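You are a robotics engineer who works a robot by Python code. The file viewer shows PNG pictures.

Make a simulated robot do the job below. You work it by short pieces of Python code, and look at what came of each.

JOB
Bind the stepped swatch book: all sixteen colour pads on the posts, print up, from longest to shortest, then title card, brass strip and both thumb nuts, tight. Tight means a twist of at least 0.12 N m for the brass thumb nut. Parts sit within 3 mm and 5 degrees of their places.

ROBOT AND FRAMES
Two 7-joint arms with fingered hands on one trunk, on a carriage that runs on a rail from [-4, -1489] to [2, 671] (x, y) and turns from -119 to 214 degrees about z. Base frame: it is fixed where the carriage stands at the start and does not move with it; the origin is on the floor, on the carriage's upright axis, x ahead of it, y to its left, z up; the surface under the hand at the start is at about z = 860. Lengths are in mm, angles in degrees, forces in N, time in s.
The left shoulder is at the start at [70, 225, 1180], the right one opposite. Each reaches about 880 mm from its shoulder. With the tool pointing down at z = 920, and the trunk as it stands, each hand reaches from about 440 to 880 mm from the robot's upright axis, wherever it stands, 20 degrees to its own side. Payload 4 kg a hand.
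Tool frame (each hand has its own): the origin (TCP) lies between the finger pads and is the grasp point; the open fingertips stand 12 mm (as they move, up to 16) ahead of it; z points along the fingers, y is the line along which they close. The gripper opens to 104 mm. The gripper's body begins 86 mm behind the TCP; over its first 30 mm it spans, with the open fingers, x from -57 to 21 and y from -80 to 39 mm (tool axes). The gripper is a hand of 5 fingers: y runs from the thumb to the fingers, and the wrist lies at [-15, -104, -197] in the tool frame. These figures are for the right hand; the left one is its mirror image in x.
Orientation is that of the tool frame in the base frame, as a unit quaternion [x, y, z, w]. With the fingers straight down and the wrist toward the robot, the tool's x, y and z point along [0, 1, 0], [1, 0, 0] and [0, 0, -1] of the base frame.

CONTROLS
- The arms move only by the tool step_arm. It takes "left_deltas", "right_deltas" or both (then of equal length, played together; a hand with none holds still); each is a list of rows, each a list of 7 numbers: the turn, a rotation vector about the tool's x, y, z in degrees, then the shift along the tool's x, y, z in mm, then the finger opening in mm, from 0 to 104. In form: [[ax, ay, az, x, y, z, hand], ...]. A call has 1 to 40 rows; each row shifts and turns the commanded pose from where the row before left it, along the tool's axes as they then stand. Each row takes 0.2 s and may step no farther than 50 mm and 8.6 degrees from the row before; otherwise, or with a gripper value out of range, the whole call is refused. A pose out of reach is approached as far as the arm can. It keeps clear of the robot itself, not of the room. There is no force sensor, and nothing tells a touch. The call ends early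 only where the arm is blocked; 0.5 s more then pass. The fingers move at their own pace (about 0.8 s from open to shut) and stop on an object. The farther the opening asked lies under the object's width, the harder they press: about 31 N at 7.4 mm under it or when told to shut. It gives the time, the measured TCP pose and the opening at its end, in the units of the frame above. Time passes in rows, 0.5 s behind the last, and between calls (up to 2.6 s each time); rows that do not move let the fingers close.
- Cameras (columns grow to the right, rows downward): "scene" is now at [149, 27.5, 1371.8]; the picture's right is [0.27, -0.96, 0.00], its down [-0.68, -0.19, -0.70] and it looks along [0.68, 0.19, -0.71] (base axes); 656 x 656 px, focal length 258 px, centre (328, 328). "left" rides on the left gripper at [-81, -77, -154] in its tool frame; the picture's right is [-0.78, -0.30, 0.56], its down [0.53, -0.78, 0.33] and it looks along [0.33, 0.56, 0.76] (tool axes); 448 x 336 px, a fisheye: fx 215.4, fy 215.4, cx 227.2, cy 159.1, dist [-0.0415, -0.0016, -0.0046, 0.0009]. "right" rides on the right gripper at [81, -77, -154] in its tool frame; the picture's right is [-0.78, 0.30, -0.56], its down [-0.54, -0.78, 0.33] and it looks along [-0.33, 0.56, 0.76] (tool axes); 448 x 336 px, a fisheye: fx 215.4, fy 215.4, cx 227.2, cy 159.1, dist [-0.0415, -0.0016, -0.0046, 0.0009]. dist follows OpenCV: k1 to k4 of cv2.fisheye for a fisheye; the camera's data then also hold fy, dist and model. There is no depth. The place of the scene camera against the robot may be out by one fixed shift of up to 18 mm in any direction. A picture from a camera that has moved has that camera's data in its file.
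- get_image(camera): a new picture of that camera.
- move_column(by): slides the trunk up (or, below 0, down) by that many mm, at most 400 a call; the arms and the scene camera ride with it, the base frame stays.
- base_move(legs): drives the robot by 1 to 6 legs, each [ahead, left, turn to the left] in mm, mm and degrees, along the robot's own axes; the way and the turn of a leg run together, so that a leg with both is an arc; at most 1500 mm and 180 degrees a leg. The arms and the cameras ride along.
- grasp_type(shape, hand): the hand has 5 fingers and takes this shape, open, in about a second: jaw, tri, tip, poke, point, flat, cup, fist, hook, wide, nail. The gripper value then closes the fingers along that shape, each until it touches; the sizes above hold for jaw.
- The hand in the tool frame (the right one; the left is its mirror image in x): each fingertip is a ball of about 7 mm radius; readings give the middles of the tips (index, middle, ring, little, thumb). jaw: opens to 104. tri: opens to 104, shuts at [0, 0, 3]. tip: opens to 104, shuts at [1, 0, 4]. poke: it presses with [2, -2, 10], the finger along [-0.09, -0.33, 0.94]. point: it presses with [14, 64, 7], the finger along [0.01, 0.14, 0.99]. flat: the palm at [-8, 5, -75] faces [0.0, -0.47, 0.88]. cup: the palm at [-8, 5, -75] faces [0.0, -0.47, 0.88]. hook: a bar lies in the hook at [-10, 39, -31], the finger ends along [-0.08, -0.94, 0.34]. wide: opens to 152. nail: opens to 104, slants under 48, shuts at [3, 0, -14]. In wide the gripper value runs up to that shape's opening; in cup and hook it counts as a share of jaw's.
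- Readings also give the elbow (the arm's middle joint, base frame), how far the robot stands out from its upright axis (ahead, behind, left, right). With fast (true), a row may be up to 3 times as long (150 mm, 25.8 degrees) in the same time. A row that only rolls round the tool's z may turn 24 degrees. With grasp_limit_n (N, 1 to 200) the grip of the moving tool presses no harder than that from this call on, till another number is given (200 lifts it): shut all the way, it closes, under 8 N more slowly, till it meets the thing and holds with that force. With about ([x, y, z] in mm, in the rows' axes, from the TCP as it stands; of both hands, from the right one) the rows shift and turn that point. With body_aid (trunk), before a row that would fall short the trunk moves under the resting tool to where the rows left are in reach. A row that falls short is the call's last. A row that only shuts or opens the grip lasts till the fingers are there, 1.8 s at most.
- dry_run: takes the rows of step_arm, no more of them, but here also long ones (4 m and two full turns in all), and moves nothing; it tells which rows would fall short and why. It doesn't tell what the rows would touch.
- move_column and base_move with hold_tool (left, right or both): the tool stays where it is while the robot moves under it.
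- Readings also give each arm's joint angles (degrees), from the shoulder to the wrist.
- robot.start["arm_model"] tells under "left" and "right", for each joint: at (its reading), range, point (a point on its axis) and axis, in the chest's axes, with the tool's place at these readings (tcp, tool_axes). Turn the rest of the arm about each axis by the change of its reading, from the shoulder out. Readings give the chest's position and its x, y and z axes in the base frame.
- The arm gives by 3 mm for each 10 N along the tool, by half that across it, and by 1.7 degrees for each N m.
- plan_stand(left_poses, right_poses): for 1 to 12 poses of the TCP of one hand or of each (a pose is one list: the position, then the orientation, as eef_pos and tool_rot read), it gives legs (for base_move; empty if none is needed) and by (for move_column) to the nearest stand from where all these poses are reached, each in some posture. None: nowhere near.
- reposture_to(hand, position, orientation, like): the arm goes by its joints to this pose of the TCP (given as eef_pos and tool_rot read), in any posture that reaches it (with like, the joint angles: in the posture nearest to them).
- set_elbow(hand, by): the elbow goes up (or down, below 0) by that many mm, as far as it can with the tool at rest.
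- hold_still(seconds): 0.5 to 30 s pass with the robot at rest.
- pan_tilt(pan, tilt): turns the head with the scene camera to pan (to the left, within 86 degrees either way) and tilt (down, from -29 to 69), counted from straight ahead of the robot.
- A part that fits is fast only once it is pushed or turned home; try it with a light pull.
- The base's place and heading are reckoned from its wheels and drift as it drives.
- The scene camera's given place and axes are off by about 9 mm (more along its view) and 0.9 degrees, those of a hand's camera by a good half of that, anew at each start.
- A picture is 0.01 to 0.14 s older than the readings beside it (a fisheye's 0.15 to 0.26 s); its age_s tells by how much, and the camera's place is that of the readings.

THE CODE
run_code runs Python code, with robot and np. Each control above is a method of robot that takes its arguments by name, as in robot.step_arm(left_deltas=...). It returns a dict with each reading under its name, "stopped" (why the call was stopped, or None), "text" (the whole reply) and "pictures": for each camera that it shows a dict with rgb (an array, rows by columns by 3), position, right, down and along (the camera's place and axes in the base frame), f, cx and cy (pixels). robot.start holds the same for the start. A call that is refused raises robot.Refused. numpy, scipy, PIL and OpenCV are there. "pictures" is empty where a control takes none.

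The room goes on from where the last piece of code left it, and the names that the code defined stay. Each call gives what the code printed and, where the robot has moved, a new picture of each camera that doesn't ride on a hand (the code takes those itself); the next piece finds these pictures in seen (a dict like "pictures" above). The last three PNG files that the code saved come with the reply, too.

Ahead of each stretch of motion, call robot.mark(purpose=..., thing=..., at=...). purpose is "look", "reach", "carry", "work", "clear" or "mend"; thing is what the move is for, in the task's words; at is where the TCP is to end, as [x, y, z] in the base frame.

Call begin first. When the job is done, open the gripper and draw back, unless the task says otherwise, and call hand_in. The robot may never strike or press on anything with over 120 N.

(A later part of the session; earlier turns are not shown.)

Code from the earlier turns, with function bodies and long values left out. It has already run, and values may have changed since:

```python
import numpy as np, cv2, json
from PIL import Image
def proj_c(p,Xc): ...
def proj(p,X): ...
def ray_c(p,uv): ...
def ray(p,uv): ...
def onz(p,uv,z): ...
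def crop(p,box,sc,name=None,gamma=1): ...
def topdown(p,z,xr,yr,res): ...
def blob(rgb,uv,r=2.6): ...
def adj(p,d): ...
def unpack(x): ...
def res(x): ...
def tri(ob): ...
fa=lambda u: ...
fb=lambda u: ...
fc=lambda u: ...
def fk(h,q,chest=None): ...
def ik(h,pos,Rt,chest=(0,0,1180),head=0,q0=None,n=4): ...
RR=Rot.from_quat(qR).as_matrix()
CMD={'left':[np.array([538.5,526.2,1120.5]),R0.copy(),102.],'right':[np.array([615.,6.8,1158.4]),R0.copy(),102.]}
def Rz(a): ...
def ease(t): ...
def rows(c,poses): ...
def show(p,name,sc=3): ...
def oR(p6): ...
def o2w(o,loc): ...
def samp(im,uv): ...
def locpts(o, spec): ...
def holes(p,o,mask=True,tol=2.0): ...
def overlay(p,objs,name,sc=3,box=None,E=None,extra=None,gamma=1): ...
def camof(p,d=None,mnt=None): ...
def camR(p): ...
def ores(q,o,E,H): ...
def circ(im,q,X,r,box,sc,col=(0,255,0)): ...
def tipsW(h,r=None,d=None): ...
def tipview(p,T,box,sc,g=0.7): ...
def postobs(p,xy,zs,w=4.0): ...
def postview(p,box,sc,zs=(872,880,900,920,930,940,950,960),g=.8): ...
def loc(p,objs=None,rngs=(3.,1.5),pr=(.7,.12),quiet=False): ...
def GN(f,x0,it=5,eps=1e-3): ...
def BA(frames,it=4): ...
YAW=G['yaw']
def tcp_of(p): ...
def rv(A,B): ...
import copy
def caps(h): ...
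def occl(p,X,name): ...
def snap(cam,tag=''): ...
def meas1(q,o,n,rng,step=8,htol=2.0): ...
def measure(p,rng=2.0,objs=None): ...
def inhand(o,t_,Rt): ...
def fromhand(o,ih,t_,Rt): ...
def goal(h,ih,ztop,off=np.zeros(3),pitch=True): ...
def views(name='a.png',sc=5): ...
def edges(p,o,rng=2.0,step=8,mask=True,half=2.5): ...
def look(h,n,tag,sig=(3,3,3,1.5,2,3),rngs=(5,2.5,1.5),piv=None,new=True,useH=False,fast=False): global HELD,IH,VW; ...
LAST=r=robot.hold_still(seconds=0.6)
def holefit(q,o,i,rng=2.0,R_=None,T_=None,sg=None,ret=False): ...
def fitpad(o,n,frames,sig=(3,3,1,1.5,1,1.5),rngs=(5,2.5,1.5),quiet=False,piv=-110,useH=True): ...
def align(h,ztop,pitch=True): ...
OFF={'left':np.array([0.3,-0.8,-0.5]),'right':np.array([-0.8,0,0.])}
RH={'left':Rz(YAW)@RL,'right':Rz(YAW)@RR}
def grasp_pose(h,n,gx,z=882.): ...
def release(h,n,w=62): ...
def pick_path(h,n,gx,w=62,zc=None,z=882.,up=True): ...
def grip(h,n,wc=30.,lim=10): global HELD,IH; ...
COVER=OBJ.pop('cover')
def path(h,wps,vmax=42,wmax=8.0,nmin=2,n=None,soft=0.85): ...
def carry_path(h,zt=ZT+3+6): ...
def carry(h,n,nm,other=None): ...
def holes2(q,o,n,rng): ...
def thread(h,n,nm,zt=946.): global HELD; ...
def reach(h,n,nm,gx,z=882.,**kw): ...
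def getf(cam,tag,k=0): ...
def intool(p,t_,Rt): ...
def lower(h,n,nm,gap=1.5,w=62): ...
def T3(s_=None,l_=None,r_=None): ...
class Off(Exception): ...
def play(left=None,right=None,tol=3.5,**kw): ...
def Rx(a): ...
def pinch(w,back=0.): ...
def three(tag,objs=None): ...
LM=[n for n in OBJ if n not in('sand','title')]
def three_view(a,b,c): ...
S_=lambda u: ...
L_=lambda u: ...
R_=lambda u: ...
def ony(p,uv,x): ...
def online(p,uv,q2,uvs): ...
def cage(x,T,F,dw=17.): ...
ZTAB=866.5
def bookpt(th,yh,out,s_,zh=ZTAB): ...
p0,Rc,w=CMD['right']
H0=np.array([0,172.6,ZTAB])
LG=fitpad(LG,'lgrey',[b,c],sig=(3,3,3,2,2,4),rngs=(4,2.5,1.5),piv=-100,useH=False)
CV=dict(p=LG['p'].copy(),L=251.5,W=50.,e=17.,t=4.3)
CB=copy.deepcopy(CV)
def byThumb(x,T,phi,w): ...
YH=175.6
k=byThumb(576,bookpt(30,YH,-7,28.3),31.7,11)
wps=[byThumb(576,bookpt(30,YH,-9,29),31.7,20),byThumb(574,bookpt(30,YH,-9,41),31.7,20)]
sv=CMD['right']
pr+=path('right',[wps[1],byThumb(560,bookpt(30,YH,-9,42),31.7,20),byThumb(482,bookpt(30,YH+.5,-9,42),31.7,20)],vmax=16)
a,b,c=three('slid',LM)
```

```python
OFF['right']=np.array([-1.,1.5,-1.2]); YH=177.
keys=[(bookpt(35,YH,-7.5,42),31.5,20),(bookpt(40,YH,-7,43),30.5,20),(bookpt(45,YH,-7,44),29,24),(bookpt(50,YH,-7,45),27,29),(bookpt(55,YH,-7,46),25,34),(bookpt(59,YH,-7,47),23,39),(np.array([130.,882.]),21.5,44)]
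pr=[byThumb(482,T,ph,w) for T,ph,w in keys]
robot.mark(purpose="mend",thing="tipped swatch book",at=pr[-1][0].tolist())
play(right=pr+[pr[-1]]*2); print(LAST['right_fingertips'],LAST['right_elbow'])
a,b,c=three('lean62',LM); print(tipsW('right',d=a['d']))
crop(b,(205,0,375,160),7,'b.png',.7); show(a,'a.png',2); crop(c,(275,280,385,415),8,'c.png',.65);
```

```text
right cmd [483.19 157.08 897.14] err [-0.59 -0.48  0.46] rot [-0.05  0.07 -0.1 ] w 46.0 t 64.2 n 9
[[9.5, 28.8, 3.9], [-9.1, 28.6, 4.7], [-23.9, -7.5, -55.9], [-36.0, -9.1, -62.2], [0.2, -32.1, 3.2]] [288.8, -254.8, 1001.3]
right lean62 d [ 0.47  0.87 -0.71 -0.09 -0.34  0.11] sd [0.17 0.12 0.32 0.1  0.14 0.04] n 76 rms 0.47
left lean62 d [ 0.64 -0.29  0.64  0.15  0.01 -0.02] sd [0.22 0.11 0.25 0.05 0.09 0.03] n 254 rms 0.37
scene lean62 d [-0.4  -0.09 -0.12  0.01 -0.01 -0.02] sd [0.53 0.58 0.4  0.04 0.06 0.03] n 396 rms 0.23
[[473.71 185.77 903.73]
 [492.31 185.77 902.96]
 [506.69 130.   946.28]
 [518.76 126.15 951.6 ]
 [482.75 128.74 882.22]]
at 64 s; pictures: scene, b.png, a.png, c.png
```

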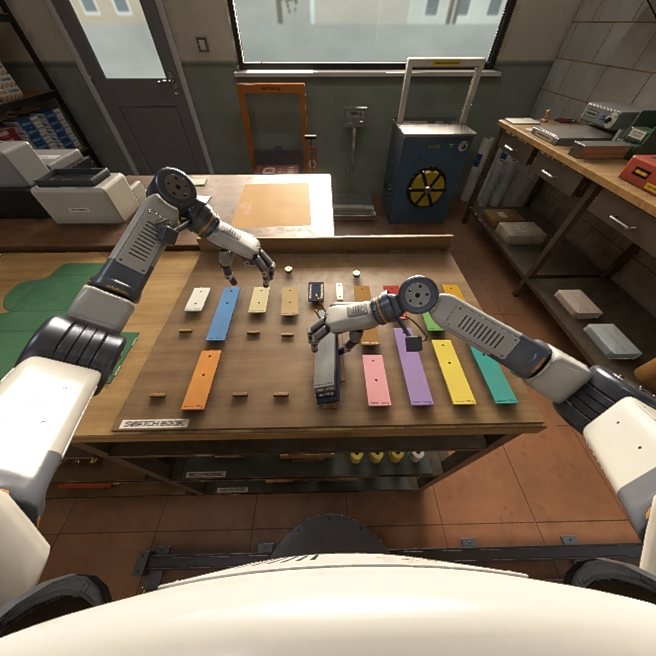

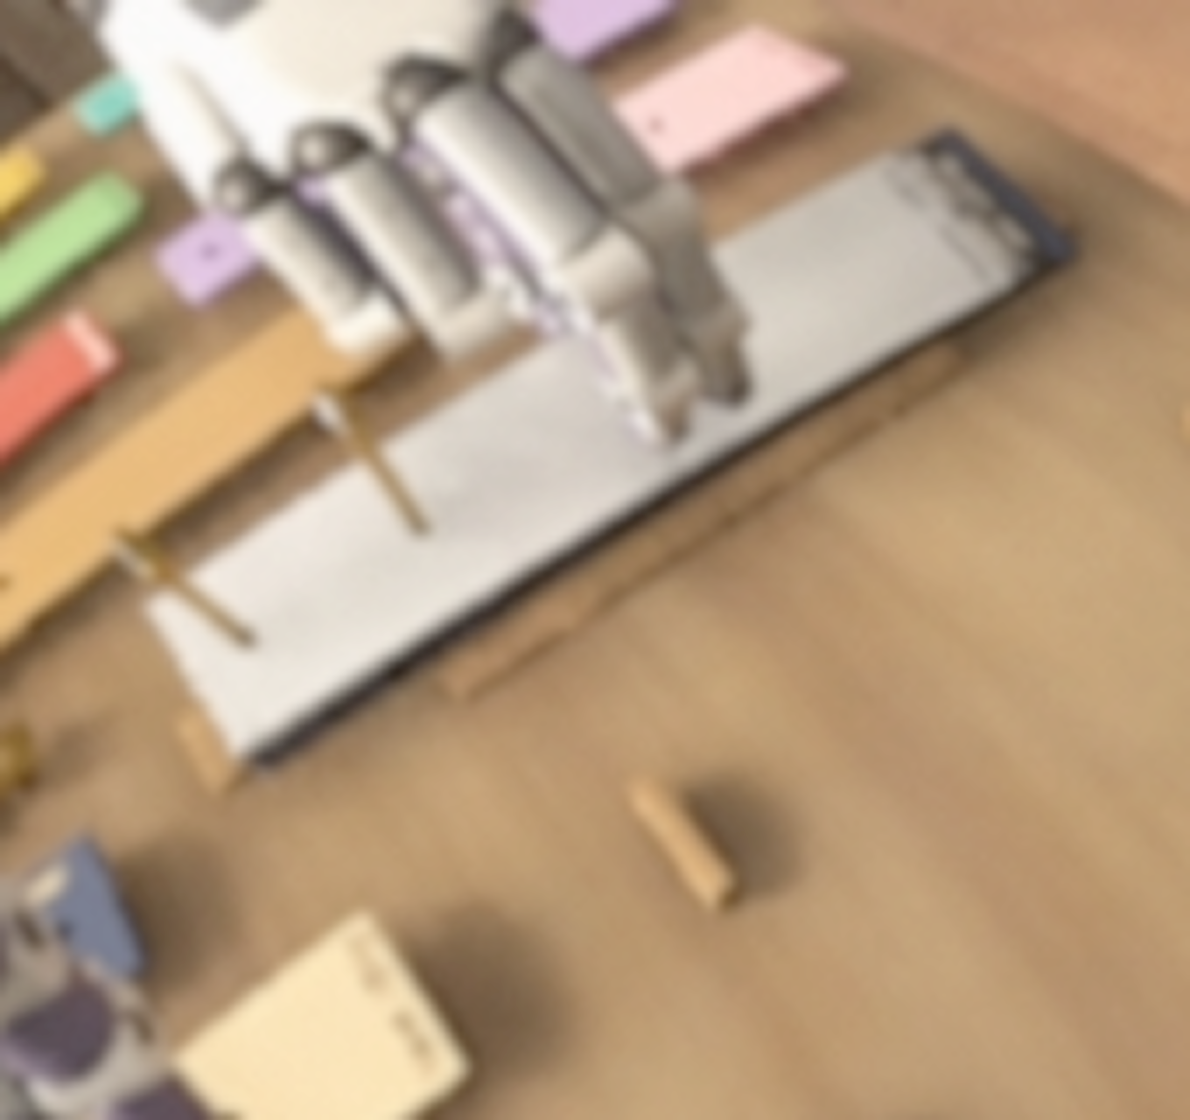

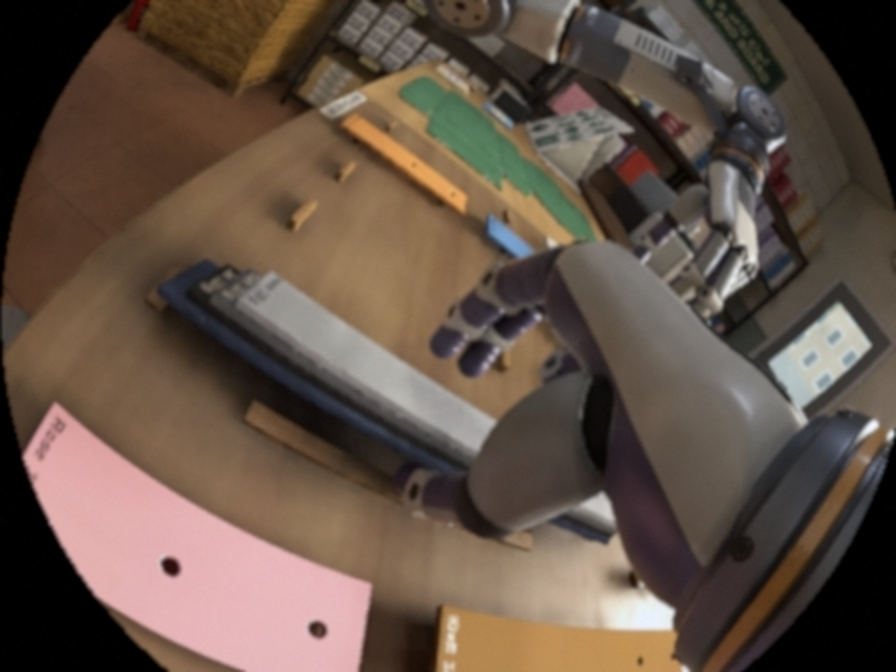

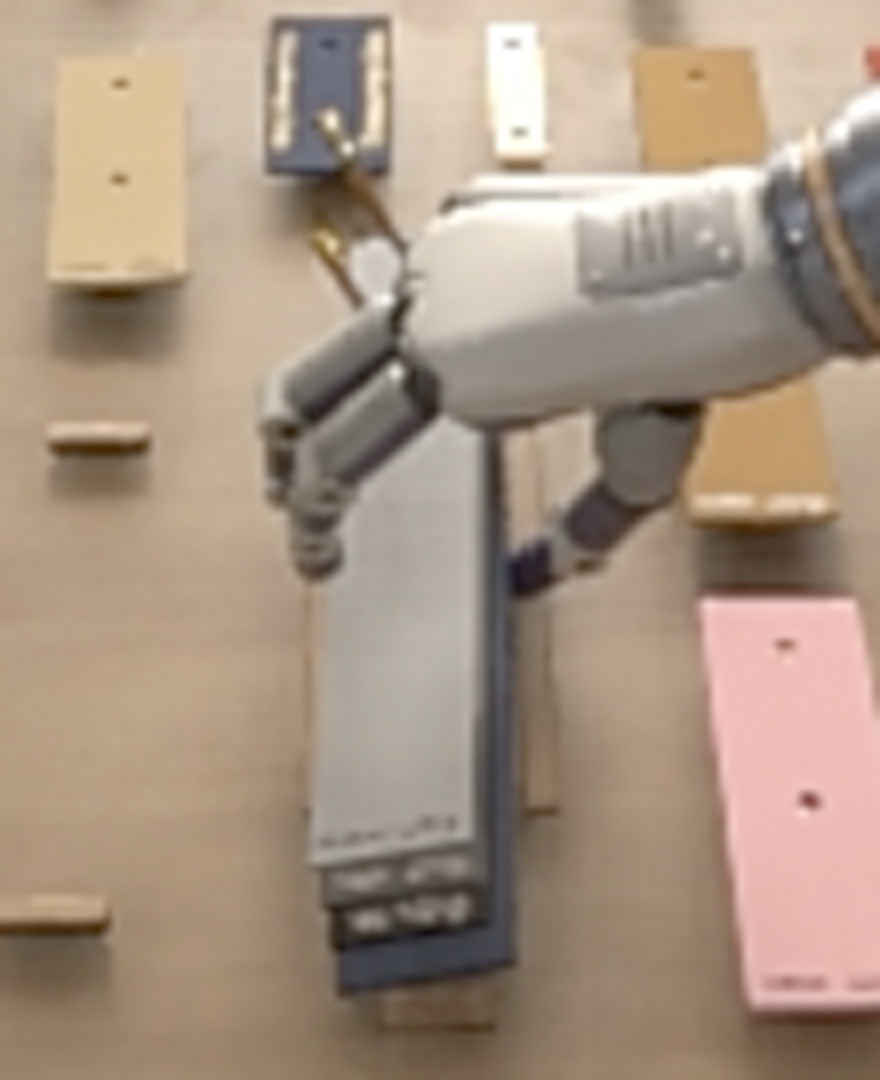

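```python
OFF['right']=np.array([-0.5,0.5,-0.8])
pr=[byThumb(482,np.array(T),ph,w) for T,ph,w in[((127.5,880.8),21,48),((125.5,880),20.5,48),((123.5,879.7),20,48),((121,879.7),20,52),((117,880.5),19,56)]]
robot.mark(purpose="mend",thing="tipped swatch book",at=pr[-1][0].tolist())
play(right=pr+[pr[-1]]*2); print(LAST['right_fingertips'])
a,b,c=three('flat',LM); print(tipsW('right',d=a['d']))
LG=dict(p=np.r_[597.8,156.4,881.5,YAW,0,0],L=221.1,W=45.07,e=16.07,t=2.2)
LG=fitpad(LG,'lgrey',[a,b,c],sig=(3,3,3,2,2,4),rngs=(3,2,1.5),piv=-100,useH=False)
overlay(camof(b),[COVER],'b.png',7,(205,0,375,160),gamma=.7); overlay(camof(a),[COVER],'a.png',5,(50,100,330,300),gamma=.6); overlay(camof(c),[COVER],'c.png',8,(275,280,385,415),gamma=.65);
```

```text
right cmd [482.73 151.33 895.94] err [ 1.57  1.37 -1.04] rot [-0.11 -0.02 -0.23] w 56.4 t 66.1 n 7
[[8.3, 35.1, 3.9], [-7.5, 34.6, 4.2], [-23.9, -7.5, -55.9], [-36.0, -9.1, -62.2], [-0.3, -36.9, 3.0]]
right flat d [-0.9   0.14 -1.58 -0.04 -0.28 -0.07] sd [0.14 0.09 0.25 0.09 0.11 0.04] n 85 rms 0.45
left flat d [ 0.72 -0.56  0.48  0.17  0.02 -0.01] sd [0.22 0.11 0.24 0.05 0.09 0.03] n 249 rms 0.37
scene flat d [-0.51  0.09 -0.14  0.   -0.01 -0.02] sd [0.53 0.57 0.4  0.04 0.06 0.03] n 399 rms 0.21
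[[475.45 187.41 900.95]
 [491.25 186.86 900.55]
 [506.85 127.42 943.88]
 [518.9  123.74 949.36]
 [483.37 118.89 878.56]]
lgrey pose [596.38 153.76 886.44  -2.8    0.4   -3.85] dx [-1.3   1.63  5.63 -2.45  0.4  -3.85] sd [0.18 0.17 0.15 0.14 0.13 0.39]
    right s0:21/-0.05 s1:20/0.19 s2:4/-0.46 s3:7/-0.00 H None []
    left s0:30/-0.27 s1:25/0.08 s2:7/0.23 H None []
    scene s0:17/0.36 s1:21/-0.47 s2:1/0.29 s3:6/0.16 H None []
at 66 s; pictures: scene, b.png, a.png, c.png
```

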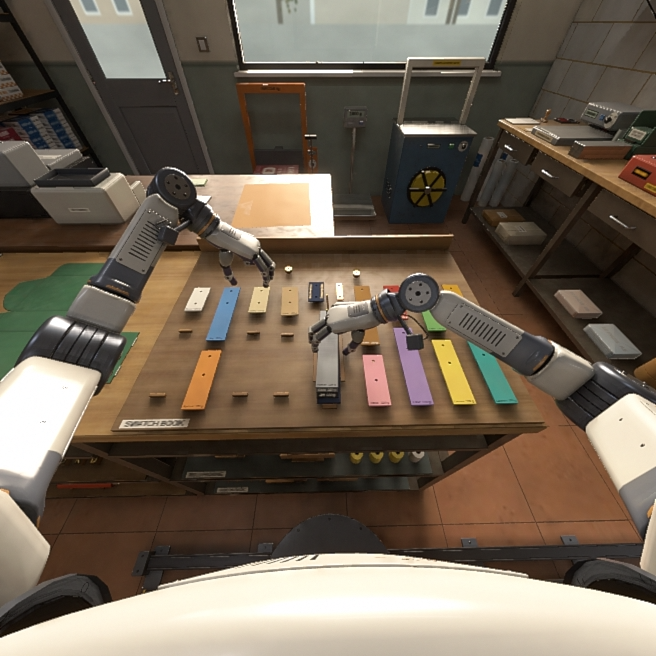

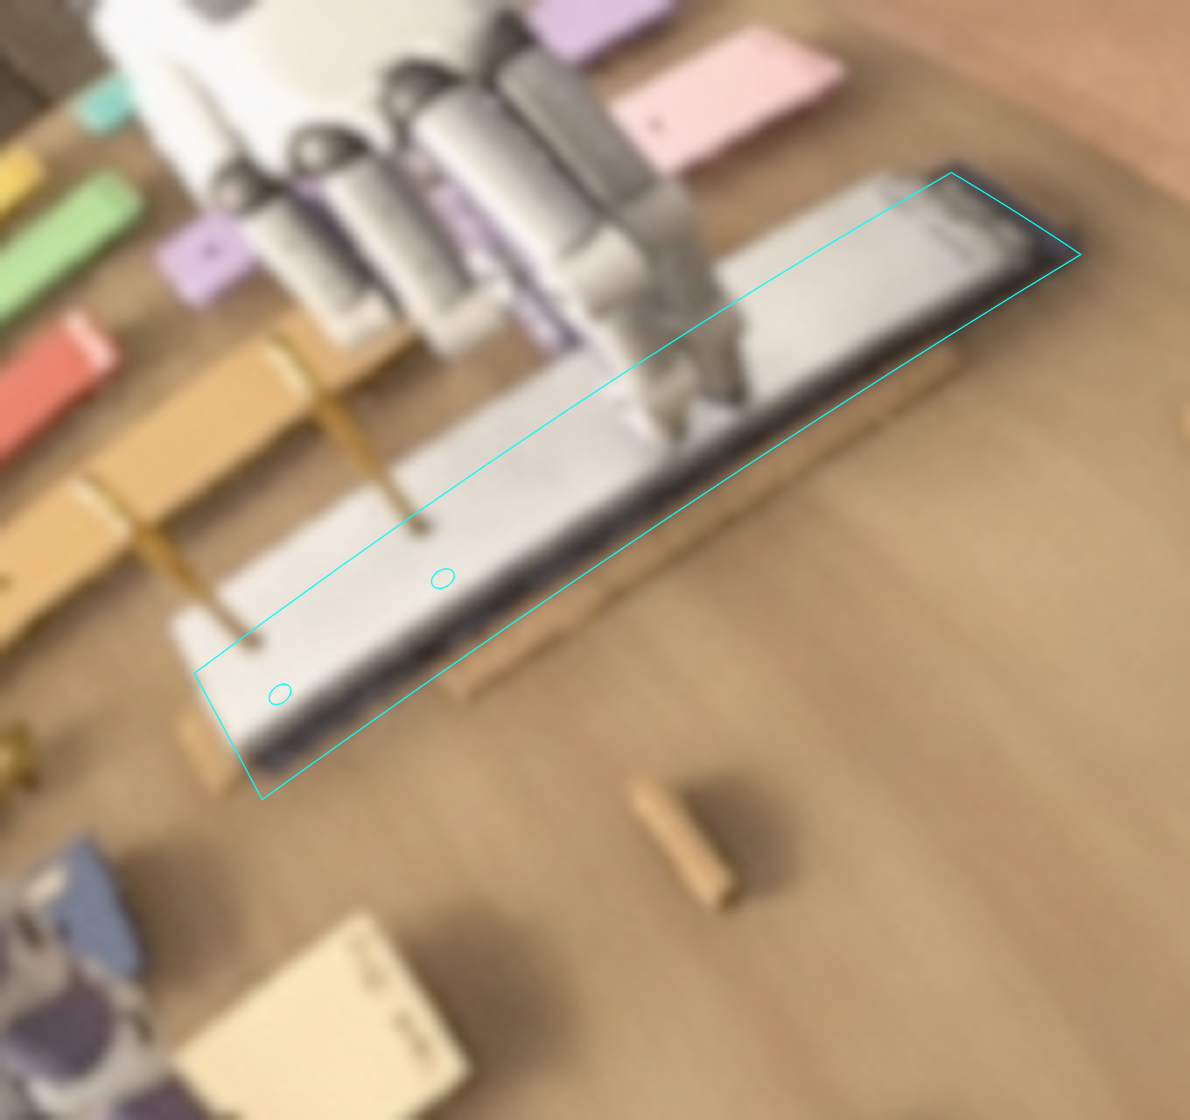

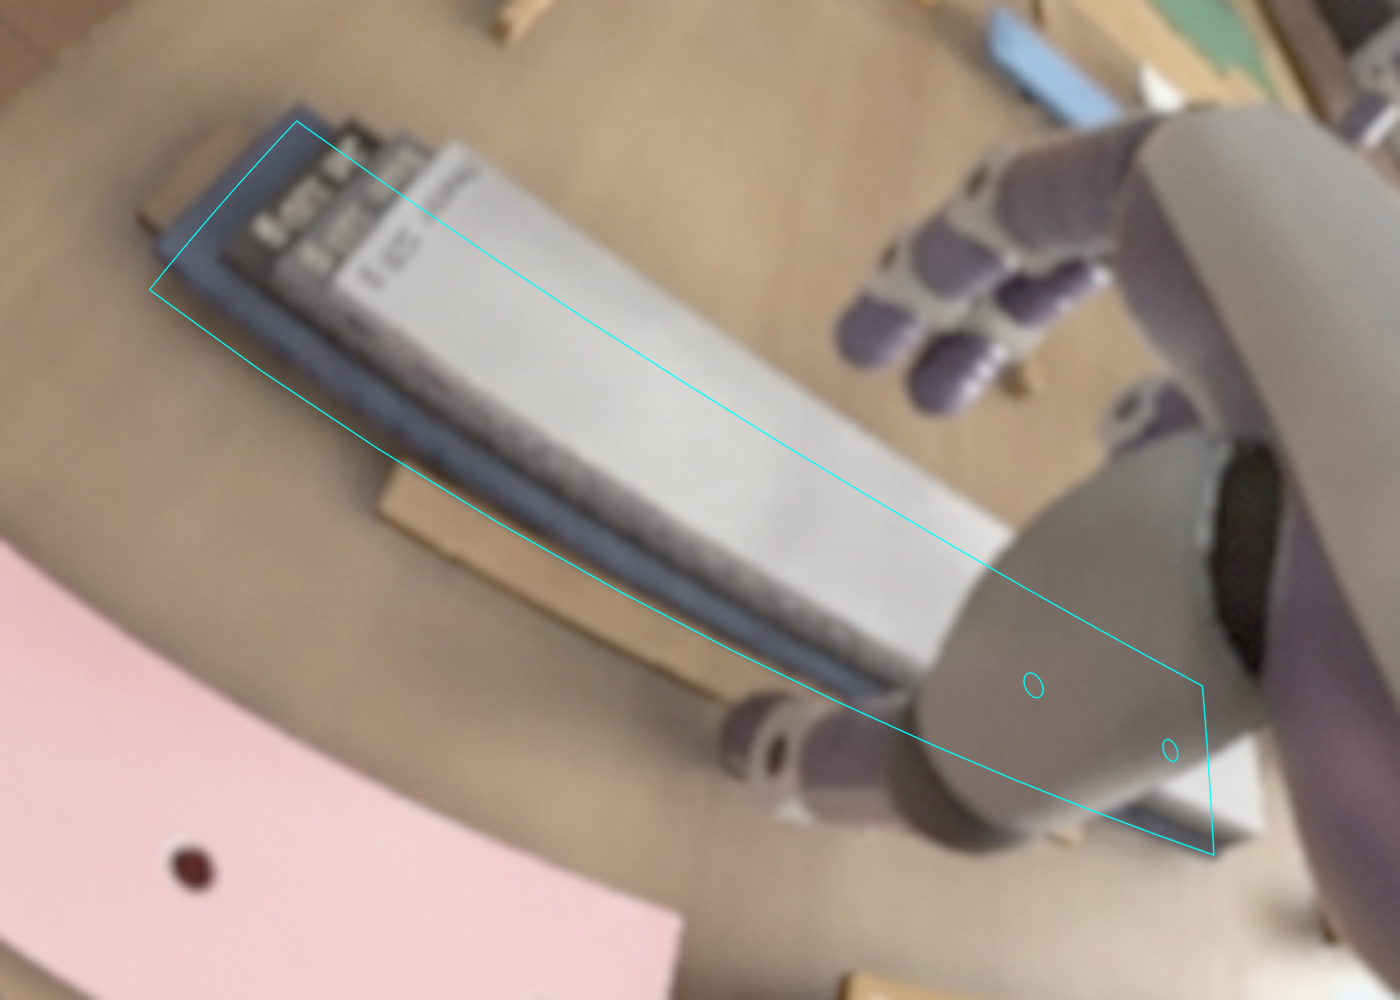

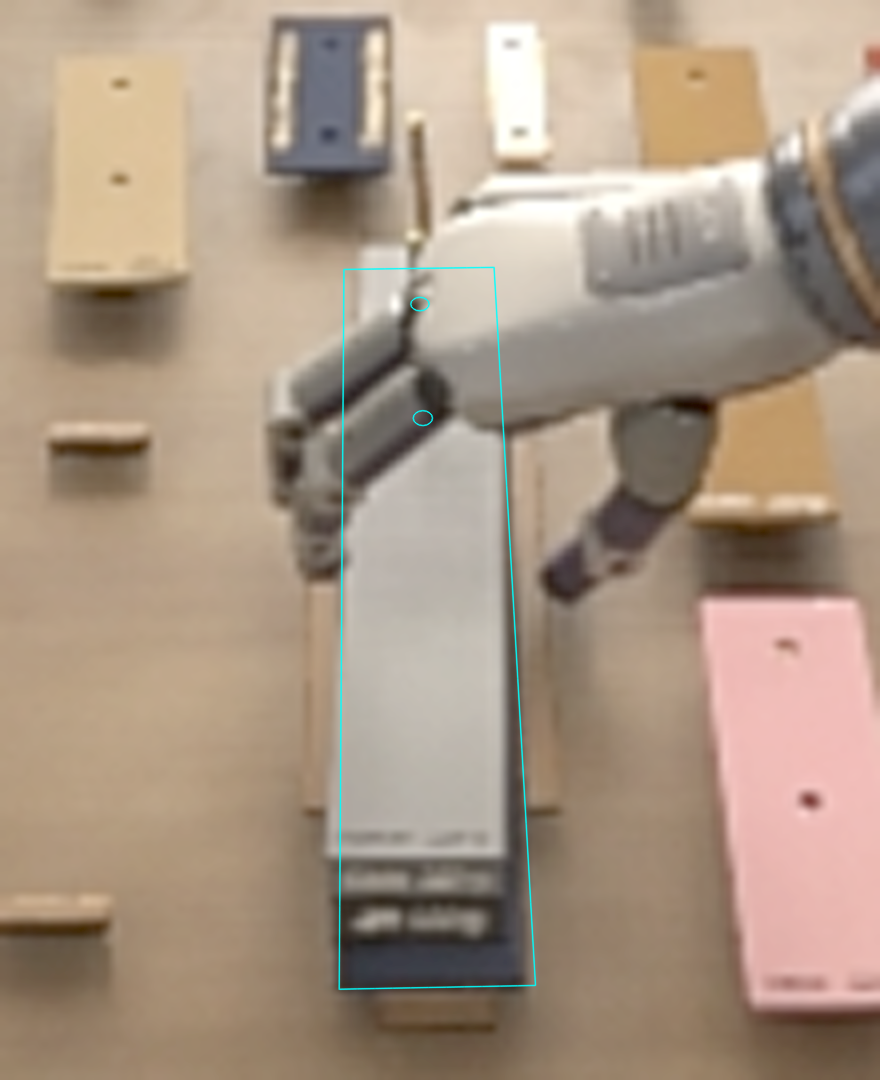

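```python
OFF['right']=np.array([0.5,1.3,-1.6])
pr=[byThumb(483,np.array(T),18,56) for T in[(121,880),(123.5,879.8),(125.5,879.8),(127,879.8),(127.6,879.8)]]
robot.mark(purpose="mend",thing="swatch book into its jig",at=pr[-1][0].tolist())
play(right=pr+[pr[-1]]*2); print(LAST['right_fingertips'])
a,b,c=three('nudge',LM); print(tipsW('right',d=a['d']))
LG['p']=np.r_[597.,155.5,884.,-1.5,0,-2]
LG=fitpad(LG,'lgrey',[a,b,c],sig=(3,3,3,2,2,4),rngs=(3,2,1.5),piv=-100,useH=False)
overlay(camof(b),[COVER],'b.png',7,(205,0,375,160),gamma=.7); overlay(camof(a),[COVER],'a.png',5,(50,100,330,300),gamma=.6); overlay(camof(c),[COVER],'c.png',8,(275,280,385,415),gamma=.65);
```

```text
right cmd [482.73 161.38 895.43] err [-0.13  0.02  2.07] rot [-0.05  0.08 -0.1 ] w 56.5 t 67.7 n 7
[[8.3, 35.1, 3.9], [-7.5, 34.6, 4.2], [-23.9, -7.5, -55.9], [-36.0, -9.1, -62.2], [-0.3, -36.9, 3.0]]
right nudge d [-0.5   0.88  0.21  0.11 -0.31  0.05] sd [0.22 0.11 0.4  0.09 0.15 0.04] n 88 rms 0.44
left nudge d [ 0.42 -0.31  0.65  0.16 -0.03 -0.01] sd [0.24 0.11 0.25 0.05 0.1  0.03] n 238 rms 0.39
scene nudge d [-0.43 -0.16 -0.    0.02 -0.   -0.02] sd [0.54 0.58 0.41 0.04 0.06 0.03] n 395 rms 0.23
[[474.01 196.92 904.87]
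 [489.81 196.43 904.46]
 [505.72 137.67 948.59]
 [517.79 134.11 954.11]
 [482.2  128.13 883.42]]
lgrey pose [596.75 154.17 885.8   -2.71   0.5   -3.87] dx [-0.17  0.78  2.68 -1.21  0.5  -1.87] sd [0.19 0.17 0.15 0.14 0.13 0.4 ]
    right s0:19/-0.06 s1:22/0.19 s2:5/-0.05 s3:6/0.14 H None []
    left s0:28/-0.23 s1:23/0.03 s2:7/0.29 s3:1/-0.37 H None []
    scene s0:19/0.24 s1:19/-0.33 s3:7/0.01 H None []
at 68 s; pictures: scene, b.png, a.png, c.png
```

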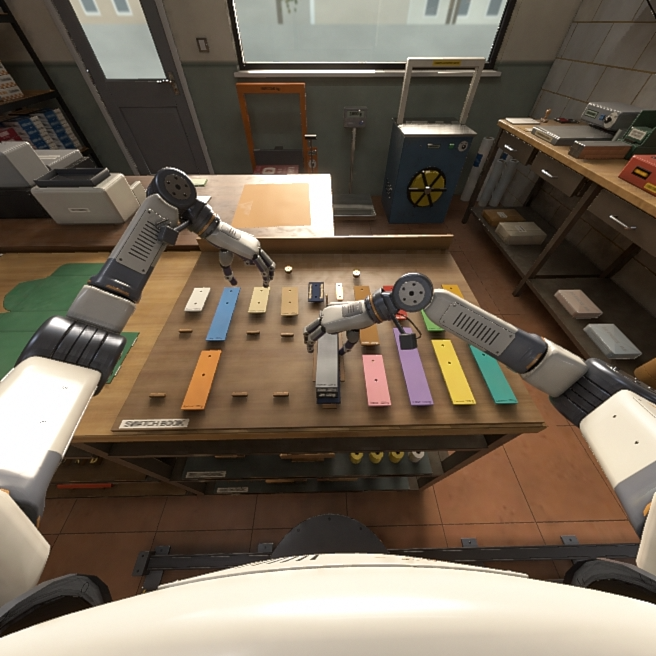

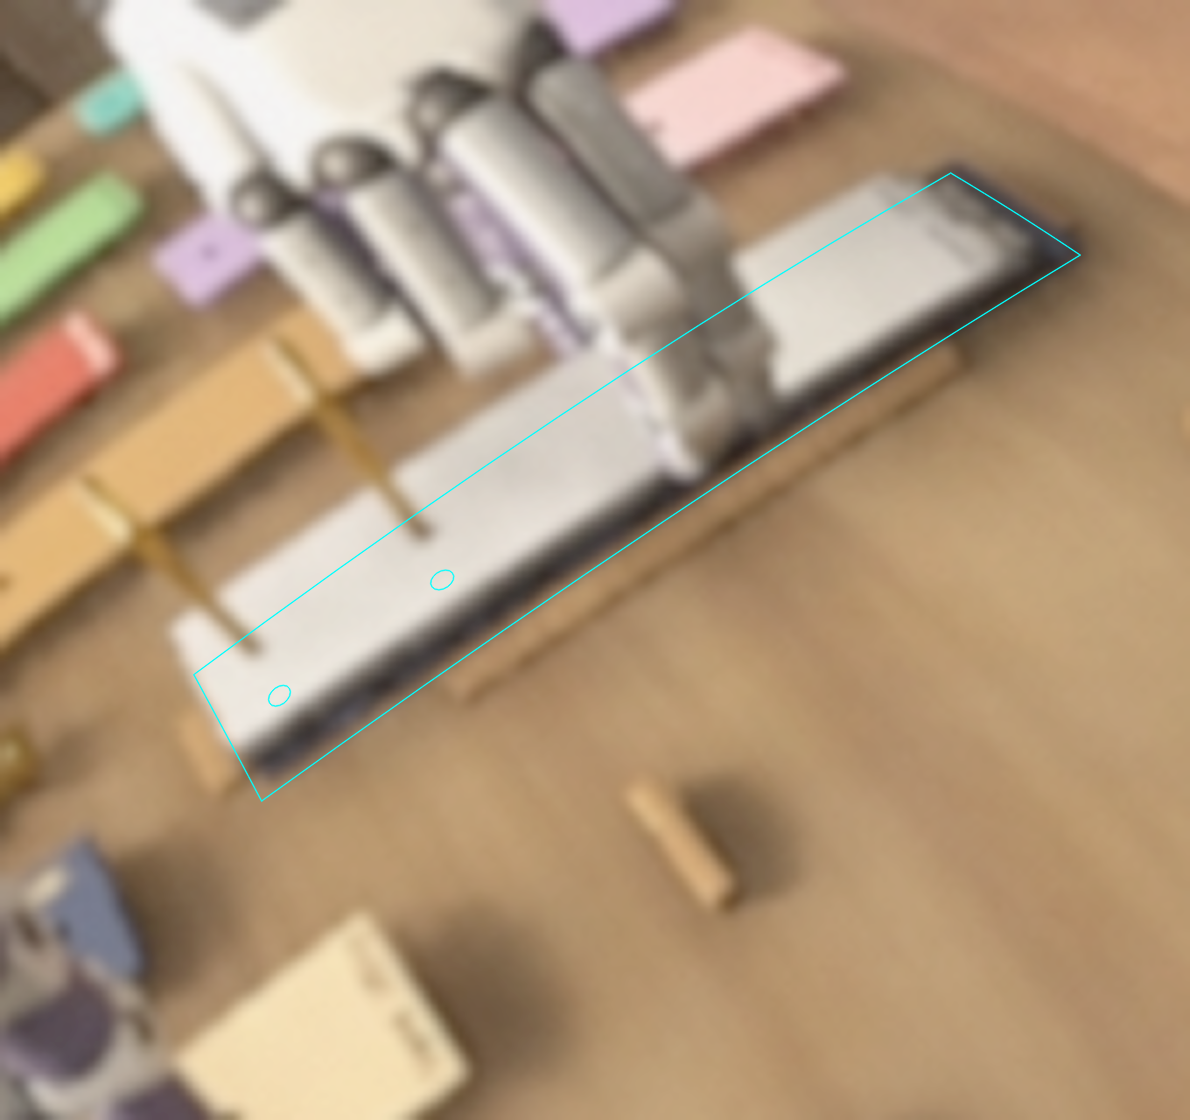

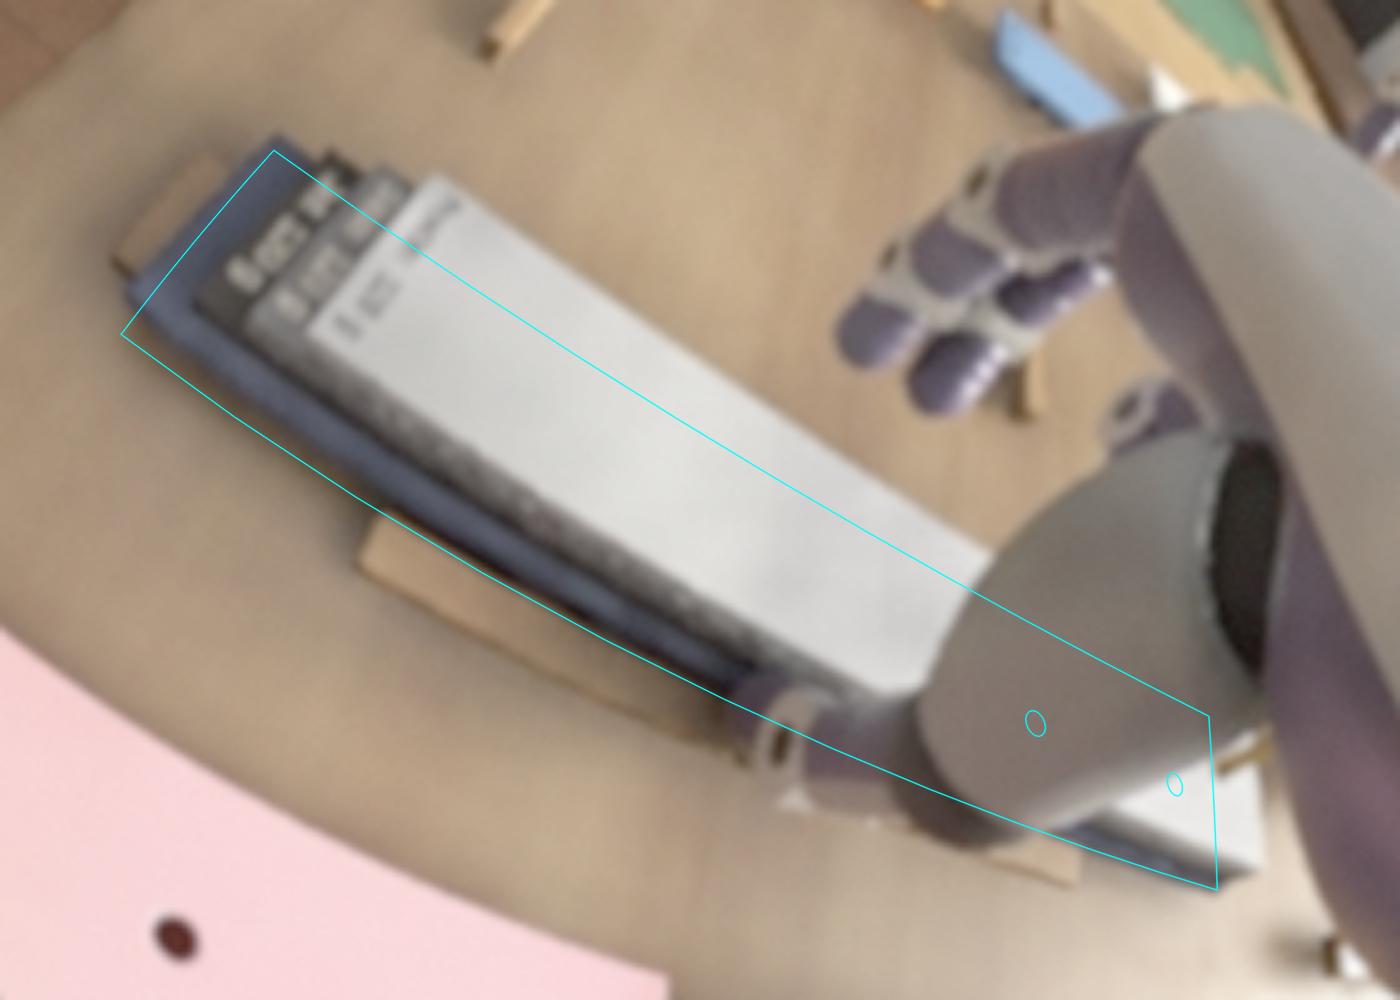

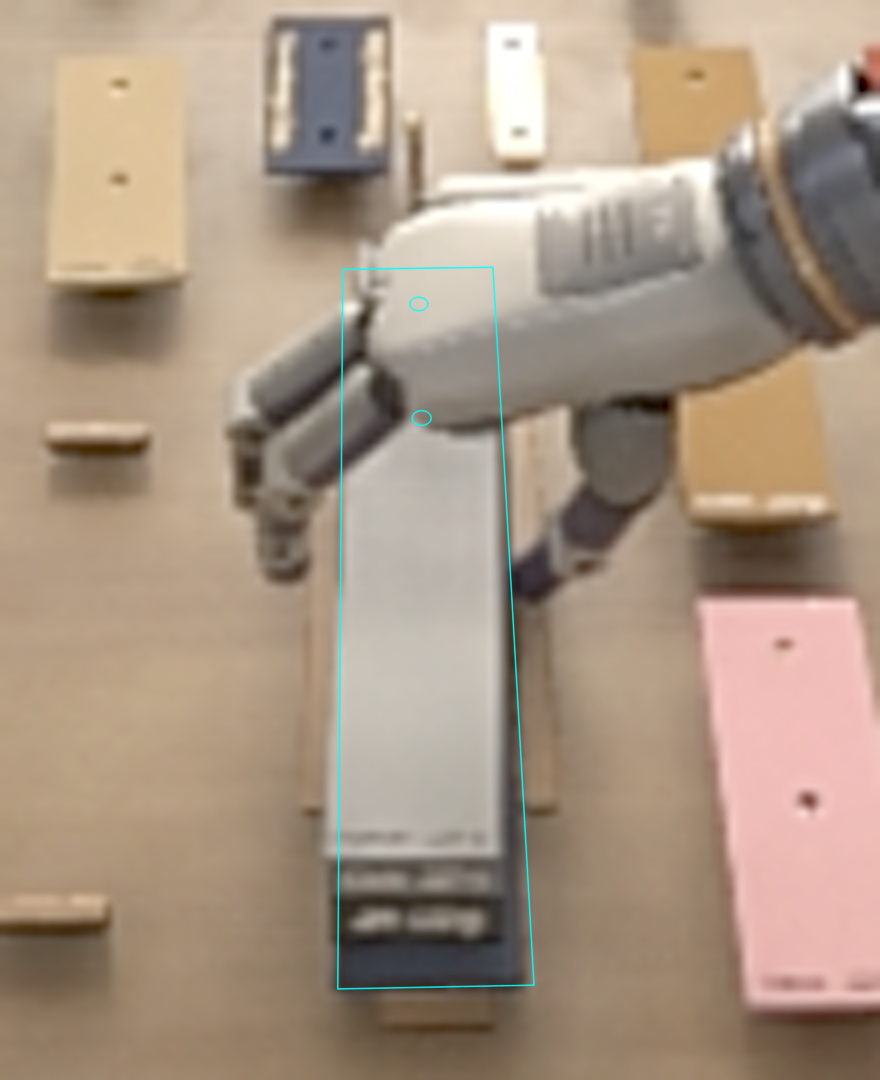

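```python
OFF['right']=np.array([-0.5,0.5,-0.3])
R1=Rz(-2.5)@RR; g=np.array([483.5,160.8,885.])-OFF['right']
p0,Rc,w=CMD['right']
pr=path('right',[((p0+g)/2+[0,-0.8,0.5],Rx(9)@Rz(-1.4)@RR,58),(g,R1,58)],wmax=6)
R2=Rz(-1.3)@RR
robot.mark(purpose="mend",thing="swatch book into its jig",at=(g+[2.4,1.6,-1]).tolist())
play(right=pr+[[g,R1,30.]],grasp_limit_n=10); print(LAST['right_fingertips'])
play(right=[[g+np.array([2.4,1.6,-1])*t,Rz(-2.5+1.2*t)@RR,30.] for t in(.33,.67,1,1,1)])
a,b,c=three('shift',LM); print(tipsW('right',d=a['d']))
LG['p']=np.r_[597.,155.5,884.,-1.5,0,-2]
LG=fitpad(LG,'lgrey',[a,b,c],sig=(3,3,3,2,2,4),rngs=(3,2,1.5),piv=-100,useH=False)
overlay(camof(b),[COVER],'b.png',7,(205,0,375,160),gamma=.7); overlay(camof(a),[COVER],'a.png',5,(50,60,330,290),gamma=.6); overlay(camof(c),[COVER],'c.png',8,(275,280,385,415),gamma=.65);
```

```text
right cmd [484.  160.3 885.3] err [-2.   1.  -0.9] rot [ 0.    0.   -0.02] w 41.1 t 70.3 n 7
[[8.6, 27.2, 4.1], [-8.1, 26.7, 3.5], [-25.0, -7.4, -59.5], [-35.7, -6.8, -65.9], [0.2, -28.3, 2.9]]
right cmd [486.4 161.9 884.3] err [-0.7  0.   0.6] rot [-0.11  0.12 -0.08] w 39.3 t 71.5 n 5
right shift d [-0.93  1.   -0.8  -0.18  0.1  -0.01] sd [0.15 0.14 0.26 0.07 0.09 0.05] n 151 rms 0.38
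left shift d [ 0.49 -0.33  0.57  0.15 -0.01 -0.02] sd [0.23 0.11 0.25 0.05 0.1  0.03] n 247 rms 0.36
scene shift d [-0.38 -0.08 -0.04  0.01 -0.   -0.01] sd [0.53 0.57 0.42 0.04 0.06 0.03] n 431 rms 0.32
[[476.07 188.79 879.6 ]
 [493.08 188.78 879.44]
 [510.09 158.02 948.83]
 [522.41 157.56 955.39]
 [482.35 133.83 881.26]]
lgrey pose [597.45 156.01 883.65  -2.12   1.37   0.16] dx [ 0.51  1.59  2.04 -0.62  1.37  2.16] sd [0.17 0.21 0.25 0.16 0.2  0.58]
    right s0:12/-0.14 s1:18/0.02 s3:7/0.06 H None []
    left s0:25/-0.22 s1:19/0.02 s2:5/0.08 s3:3/-0.68 H None []
    scene s0:13/0.05 s1:14/-0.24 s3:7/-0.10 H None []
at 72 s; pictures: scene, b.png, a.png, c.png
```

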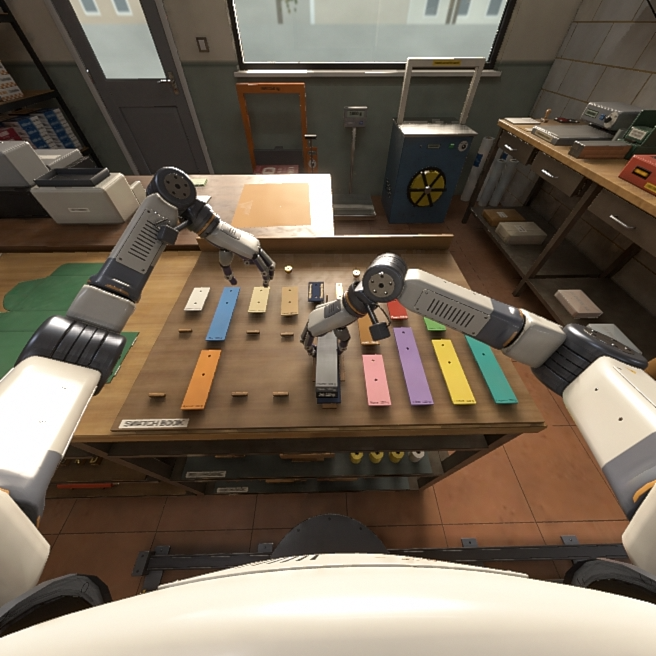

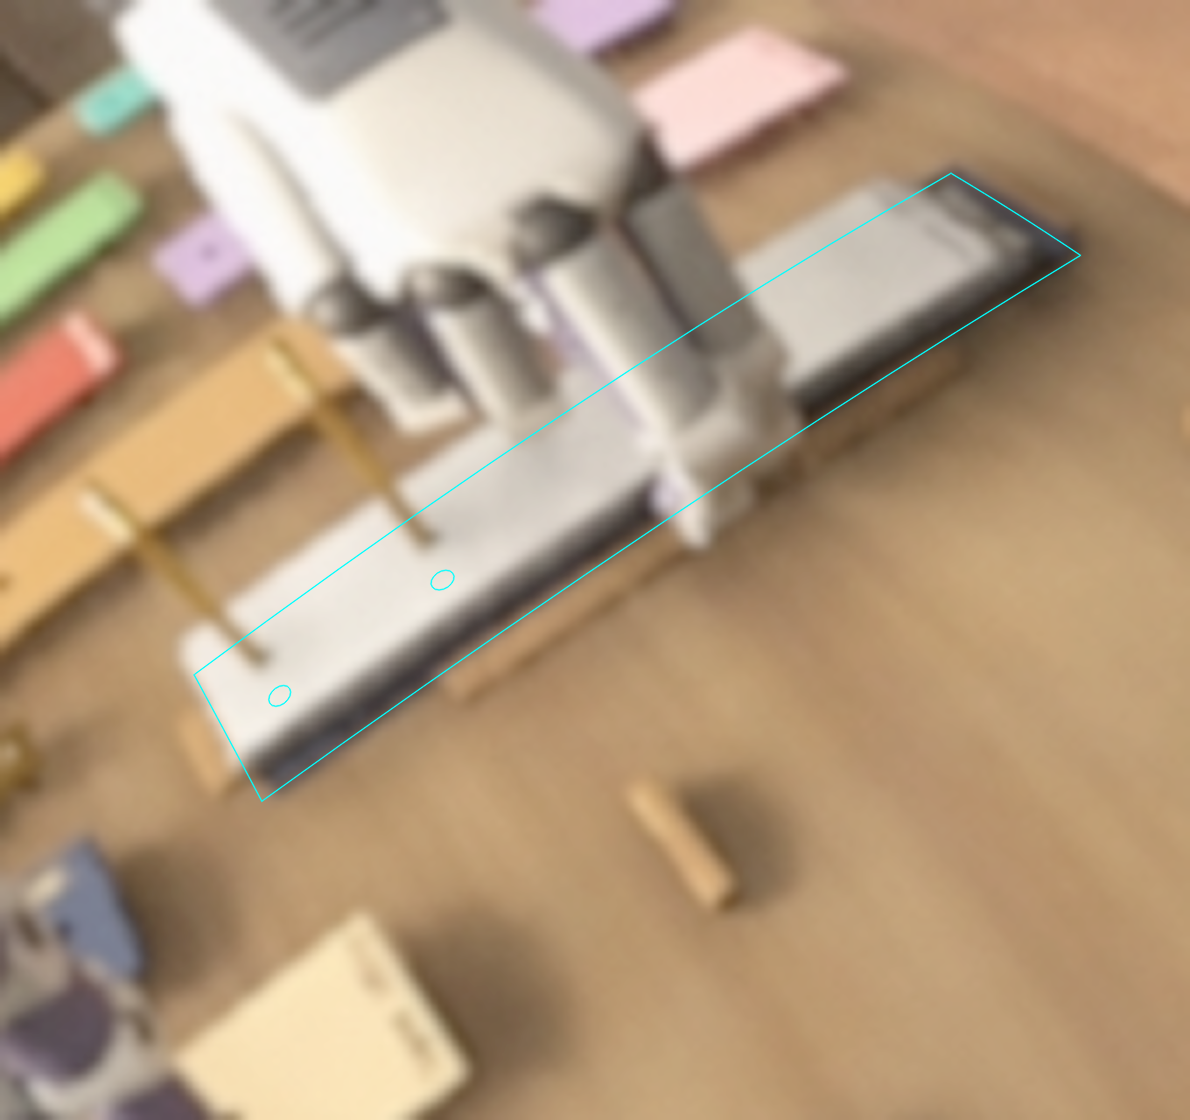

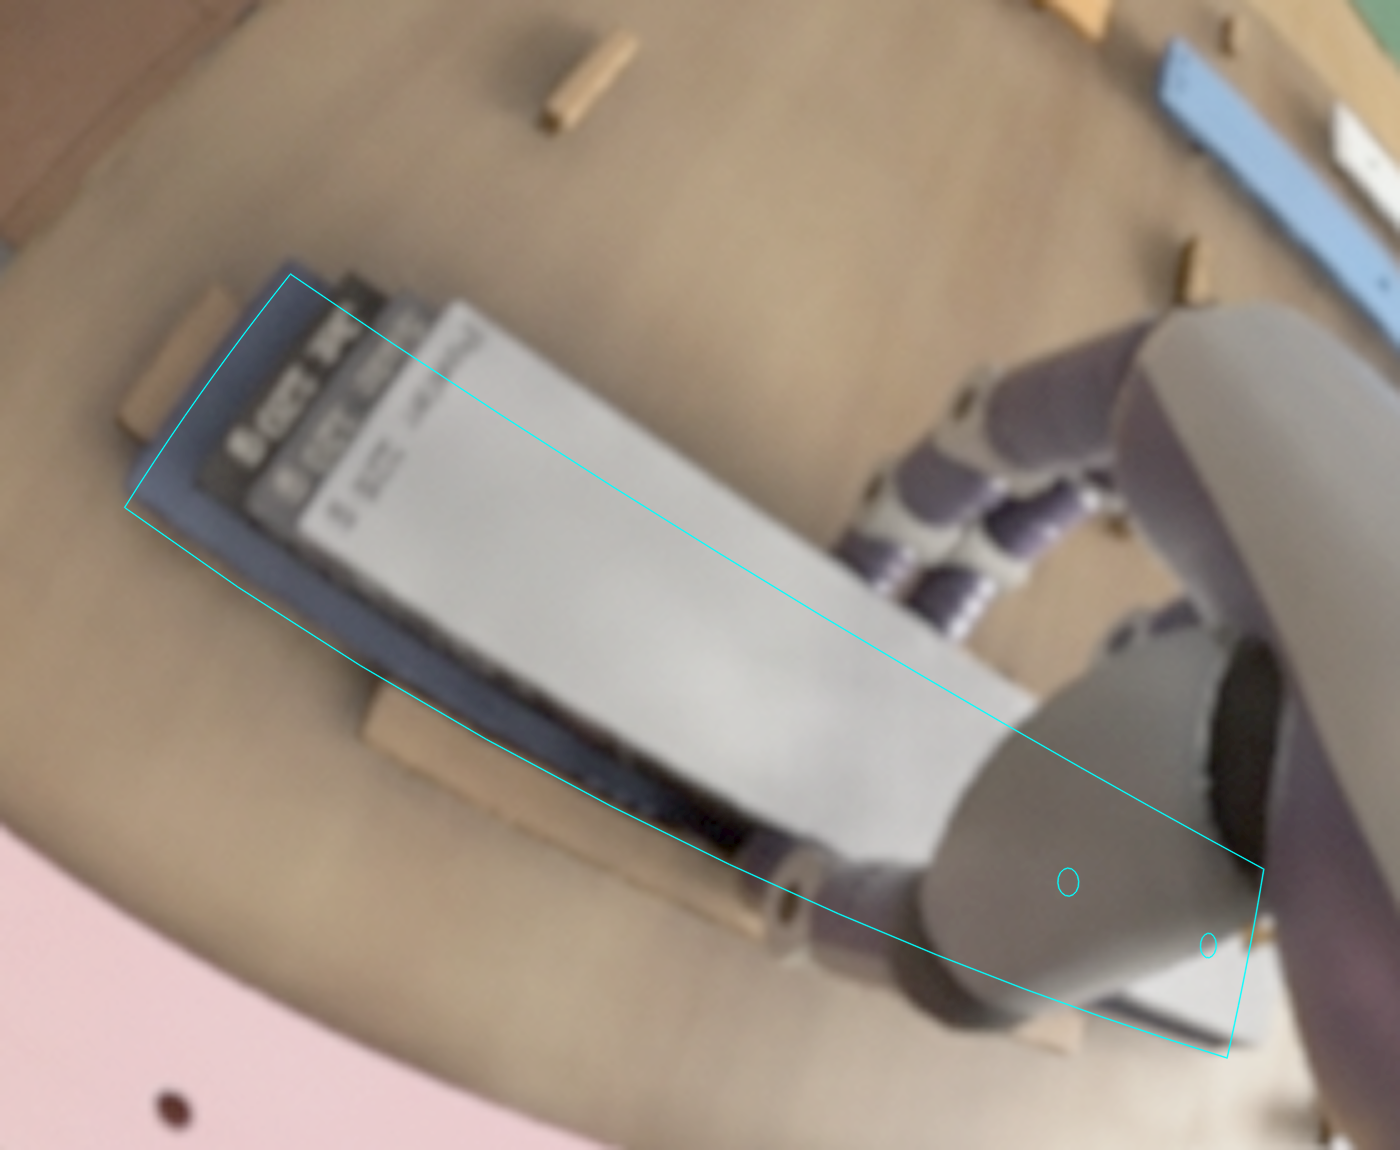

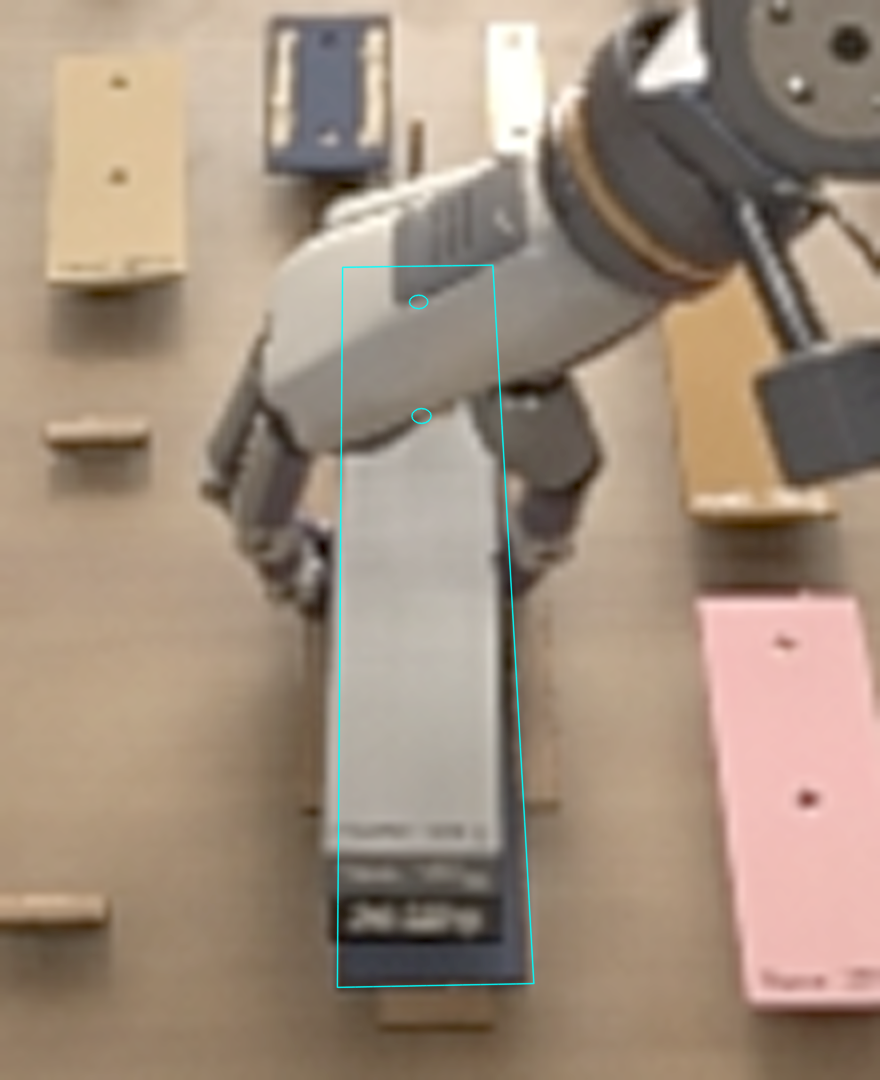

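```python
Image.fromarray(postview(b,(205,35,285,115),13,zs=(884,900,920,935,953))).save('b.png')
q=camof(a); im=crop(a,(65,105,135,175),14,gamma=.6).copy()
def poly(im,q,X,box,sc,col,closed=True):
    X=np.array(X,float); X=np.vstack([np.linspace(p_,q_,8) for p_,q_ in zip(X,np.roll(X,-1,0) if closed else X[1:])])
    cv2.polylines(im,[np.round(((proj(q,X)-np.array(box[:2])+.5)*sc-.5)*16).astype(np.int32)],False,col,1,cv2.LINE_AA,4)
for z,col in((871.5,(0,255,0)),(876.5,(255,0,0))):
    poly(im,q,[[420,133.3,z],[364.5,133.6,z],[364.8,182.1,z],[420,181.8,z]],(65,105),14,col,False)
Image.fromarray(im).save('a.png')
p=getf('right','after grey'); q=camof(p); im=crop(p,(72,25,122,75),14,gamma=.6).copy()
for z,col in((871.5,(0,255,0)),(876.5,(255,0,0))):
    poly(im,q,[[420,133.3,z],[364.5,133.6,z],[364.8,182.1,z],[420,181.8,z]],(72,25),14,col,False)
Image.fromarray(im).save('c.png')
```

```text
at 72 s; pictures: b.png, a.png, c.png
```

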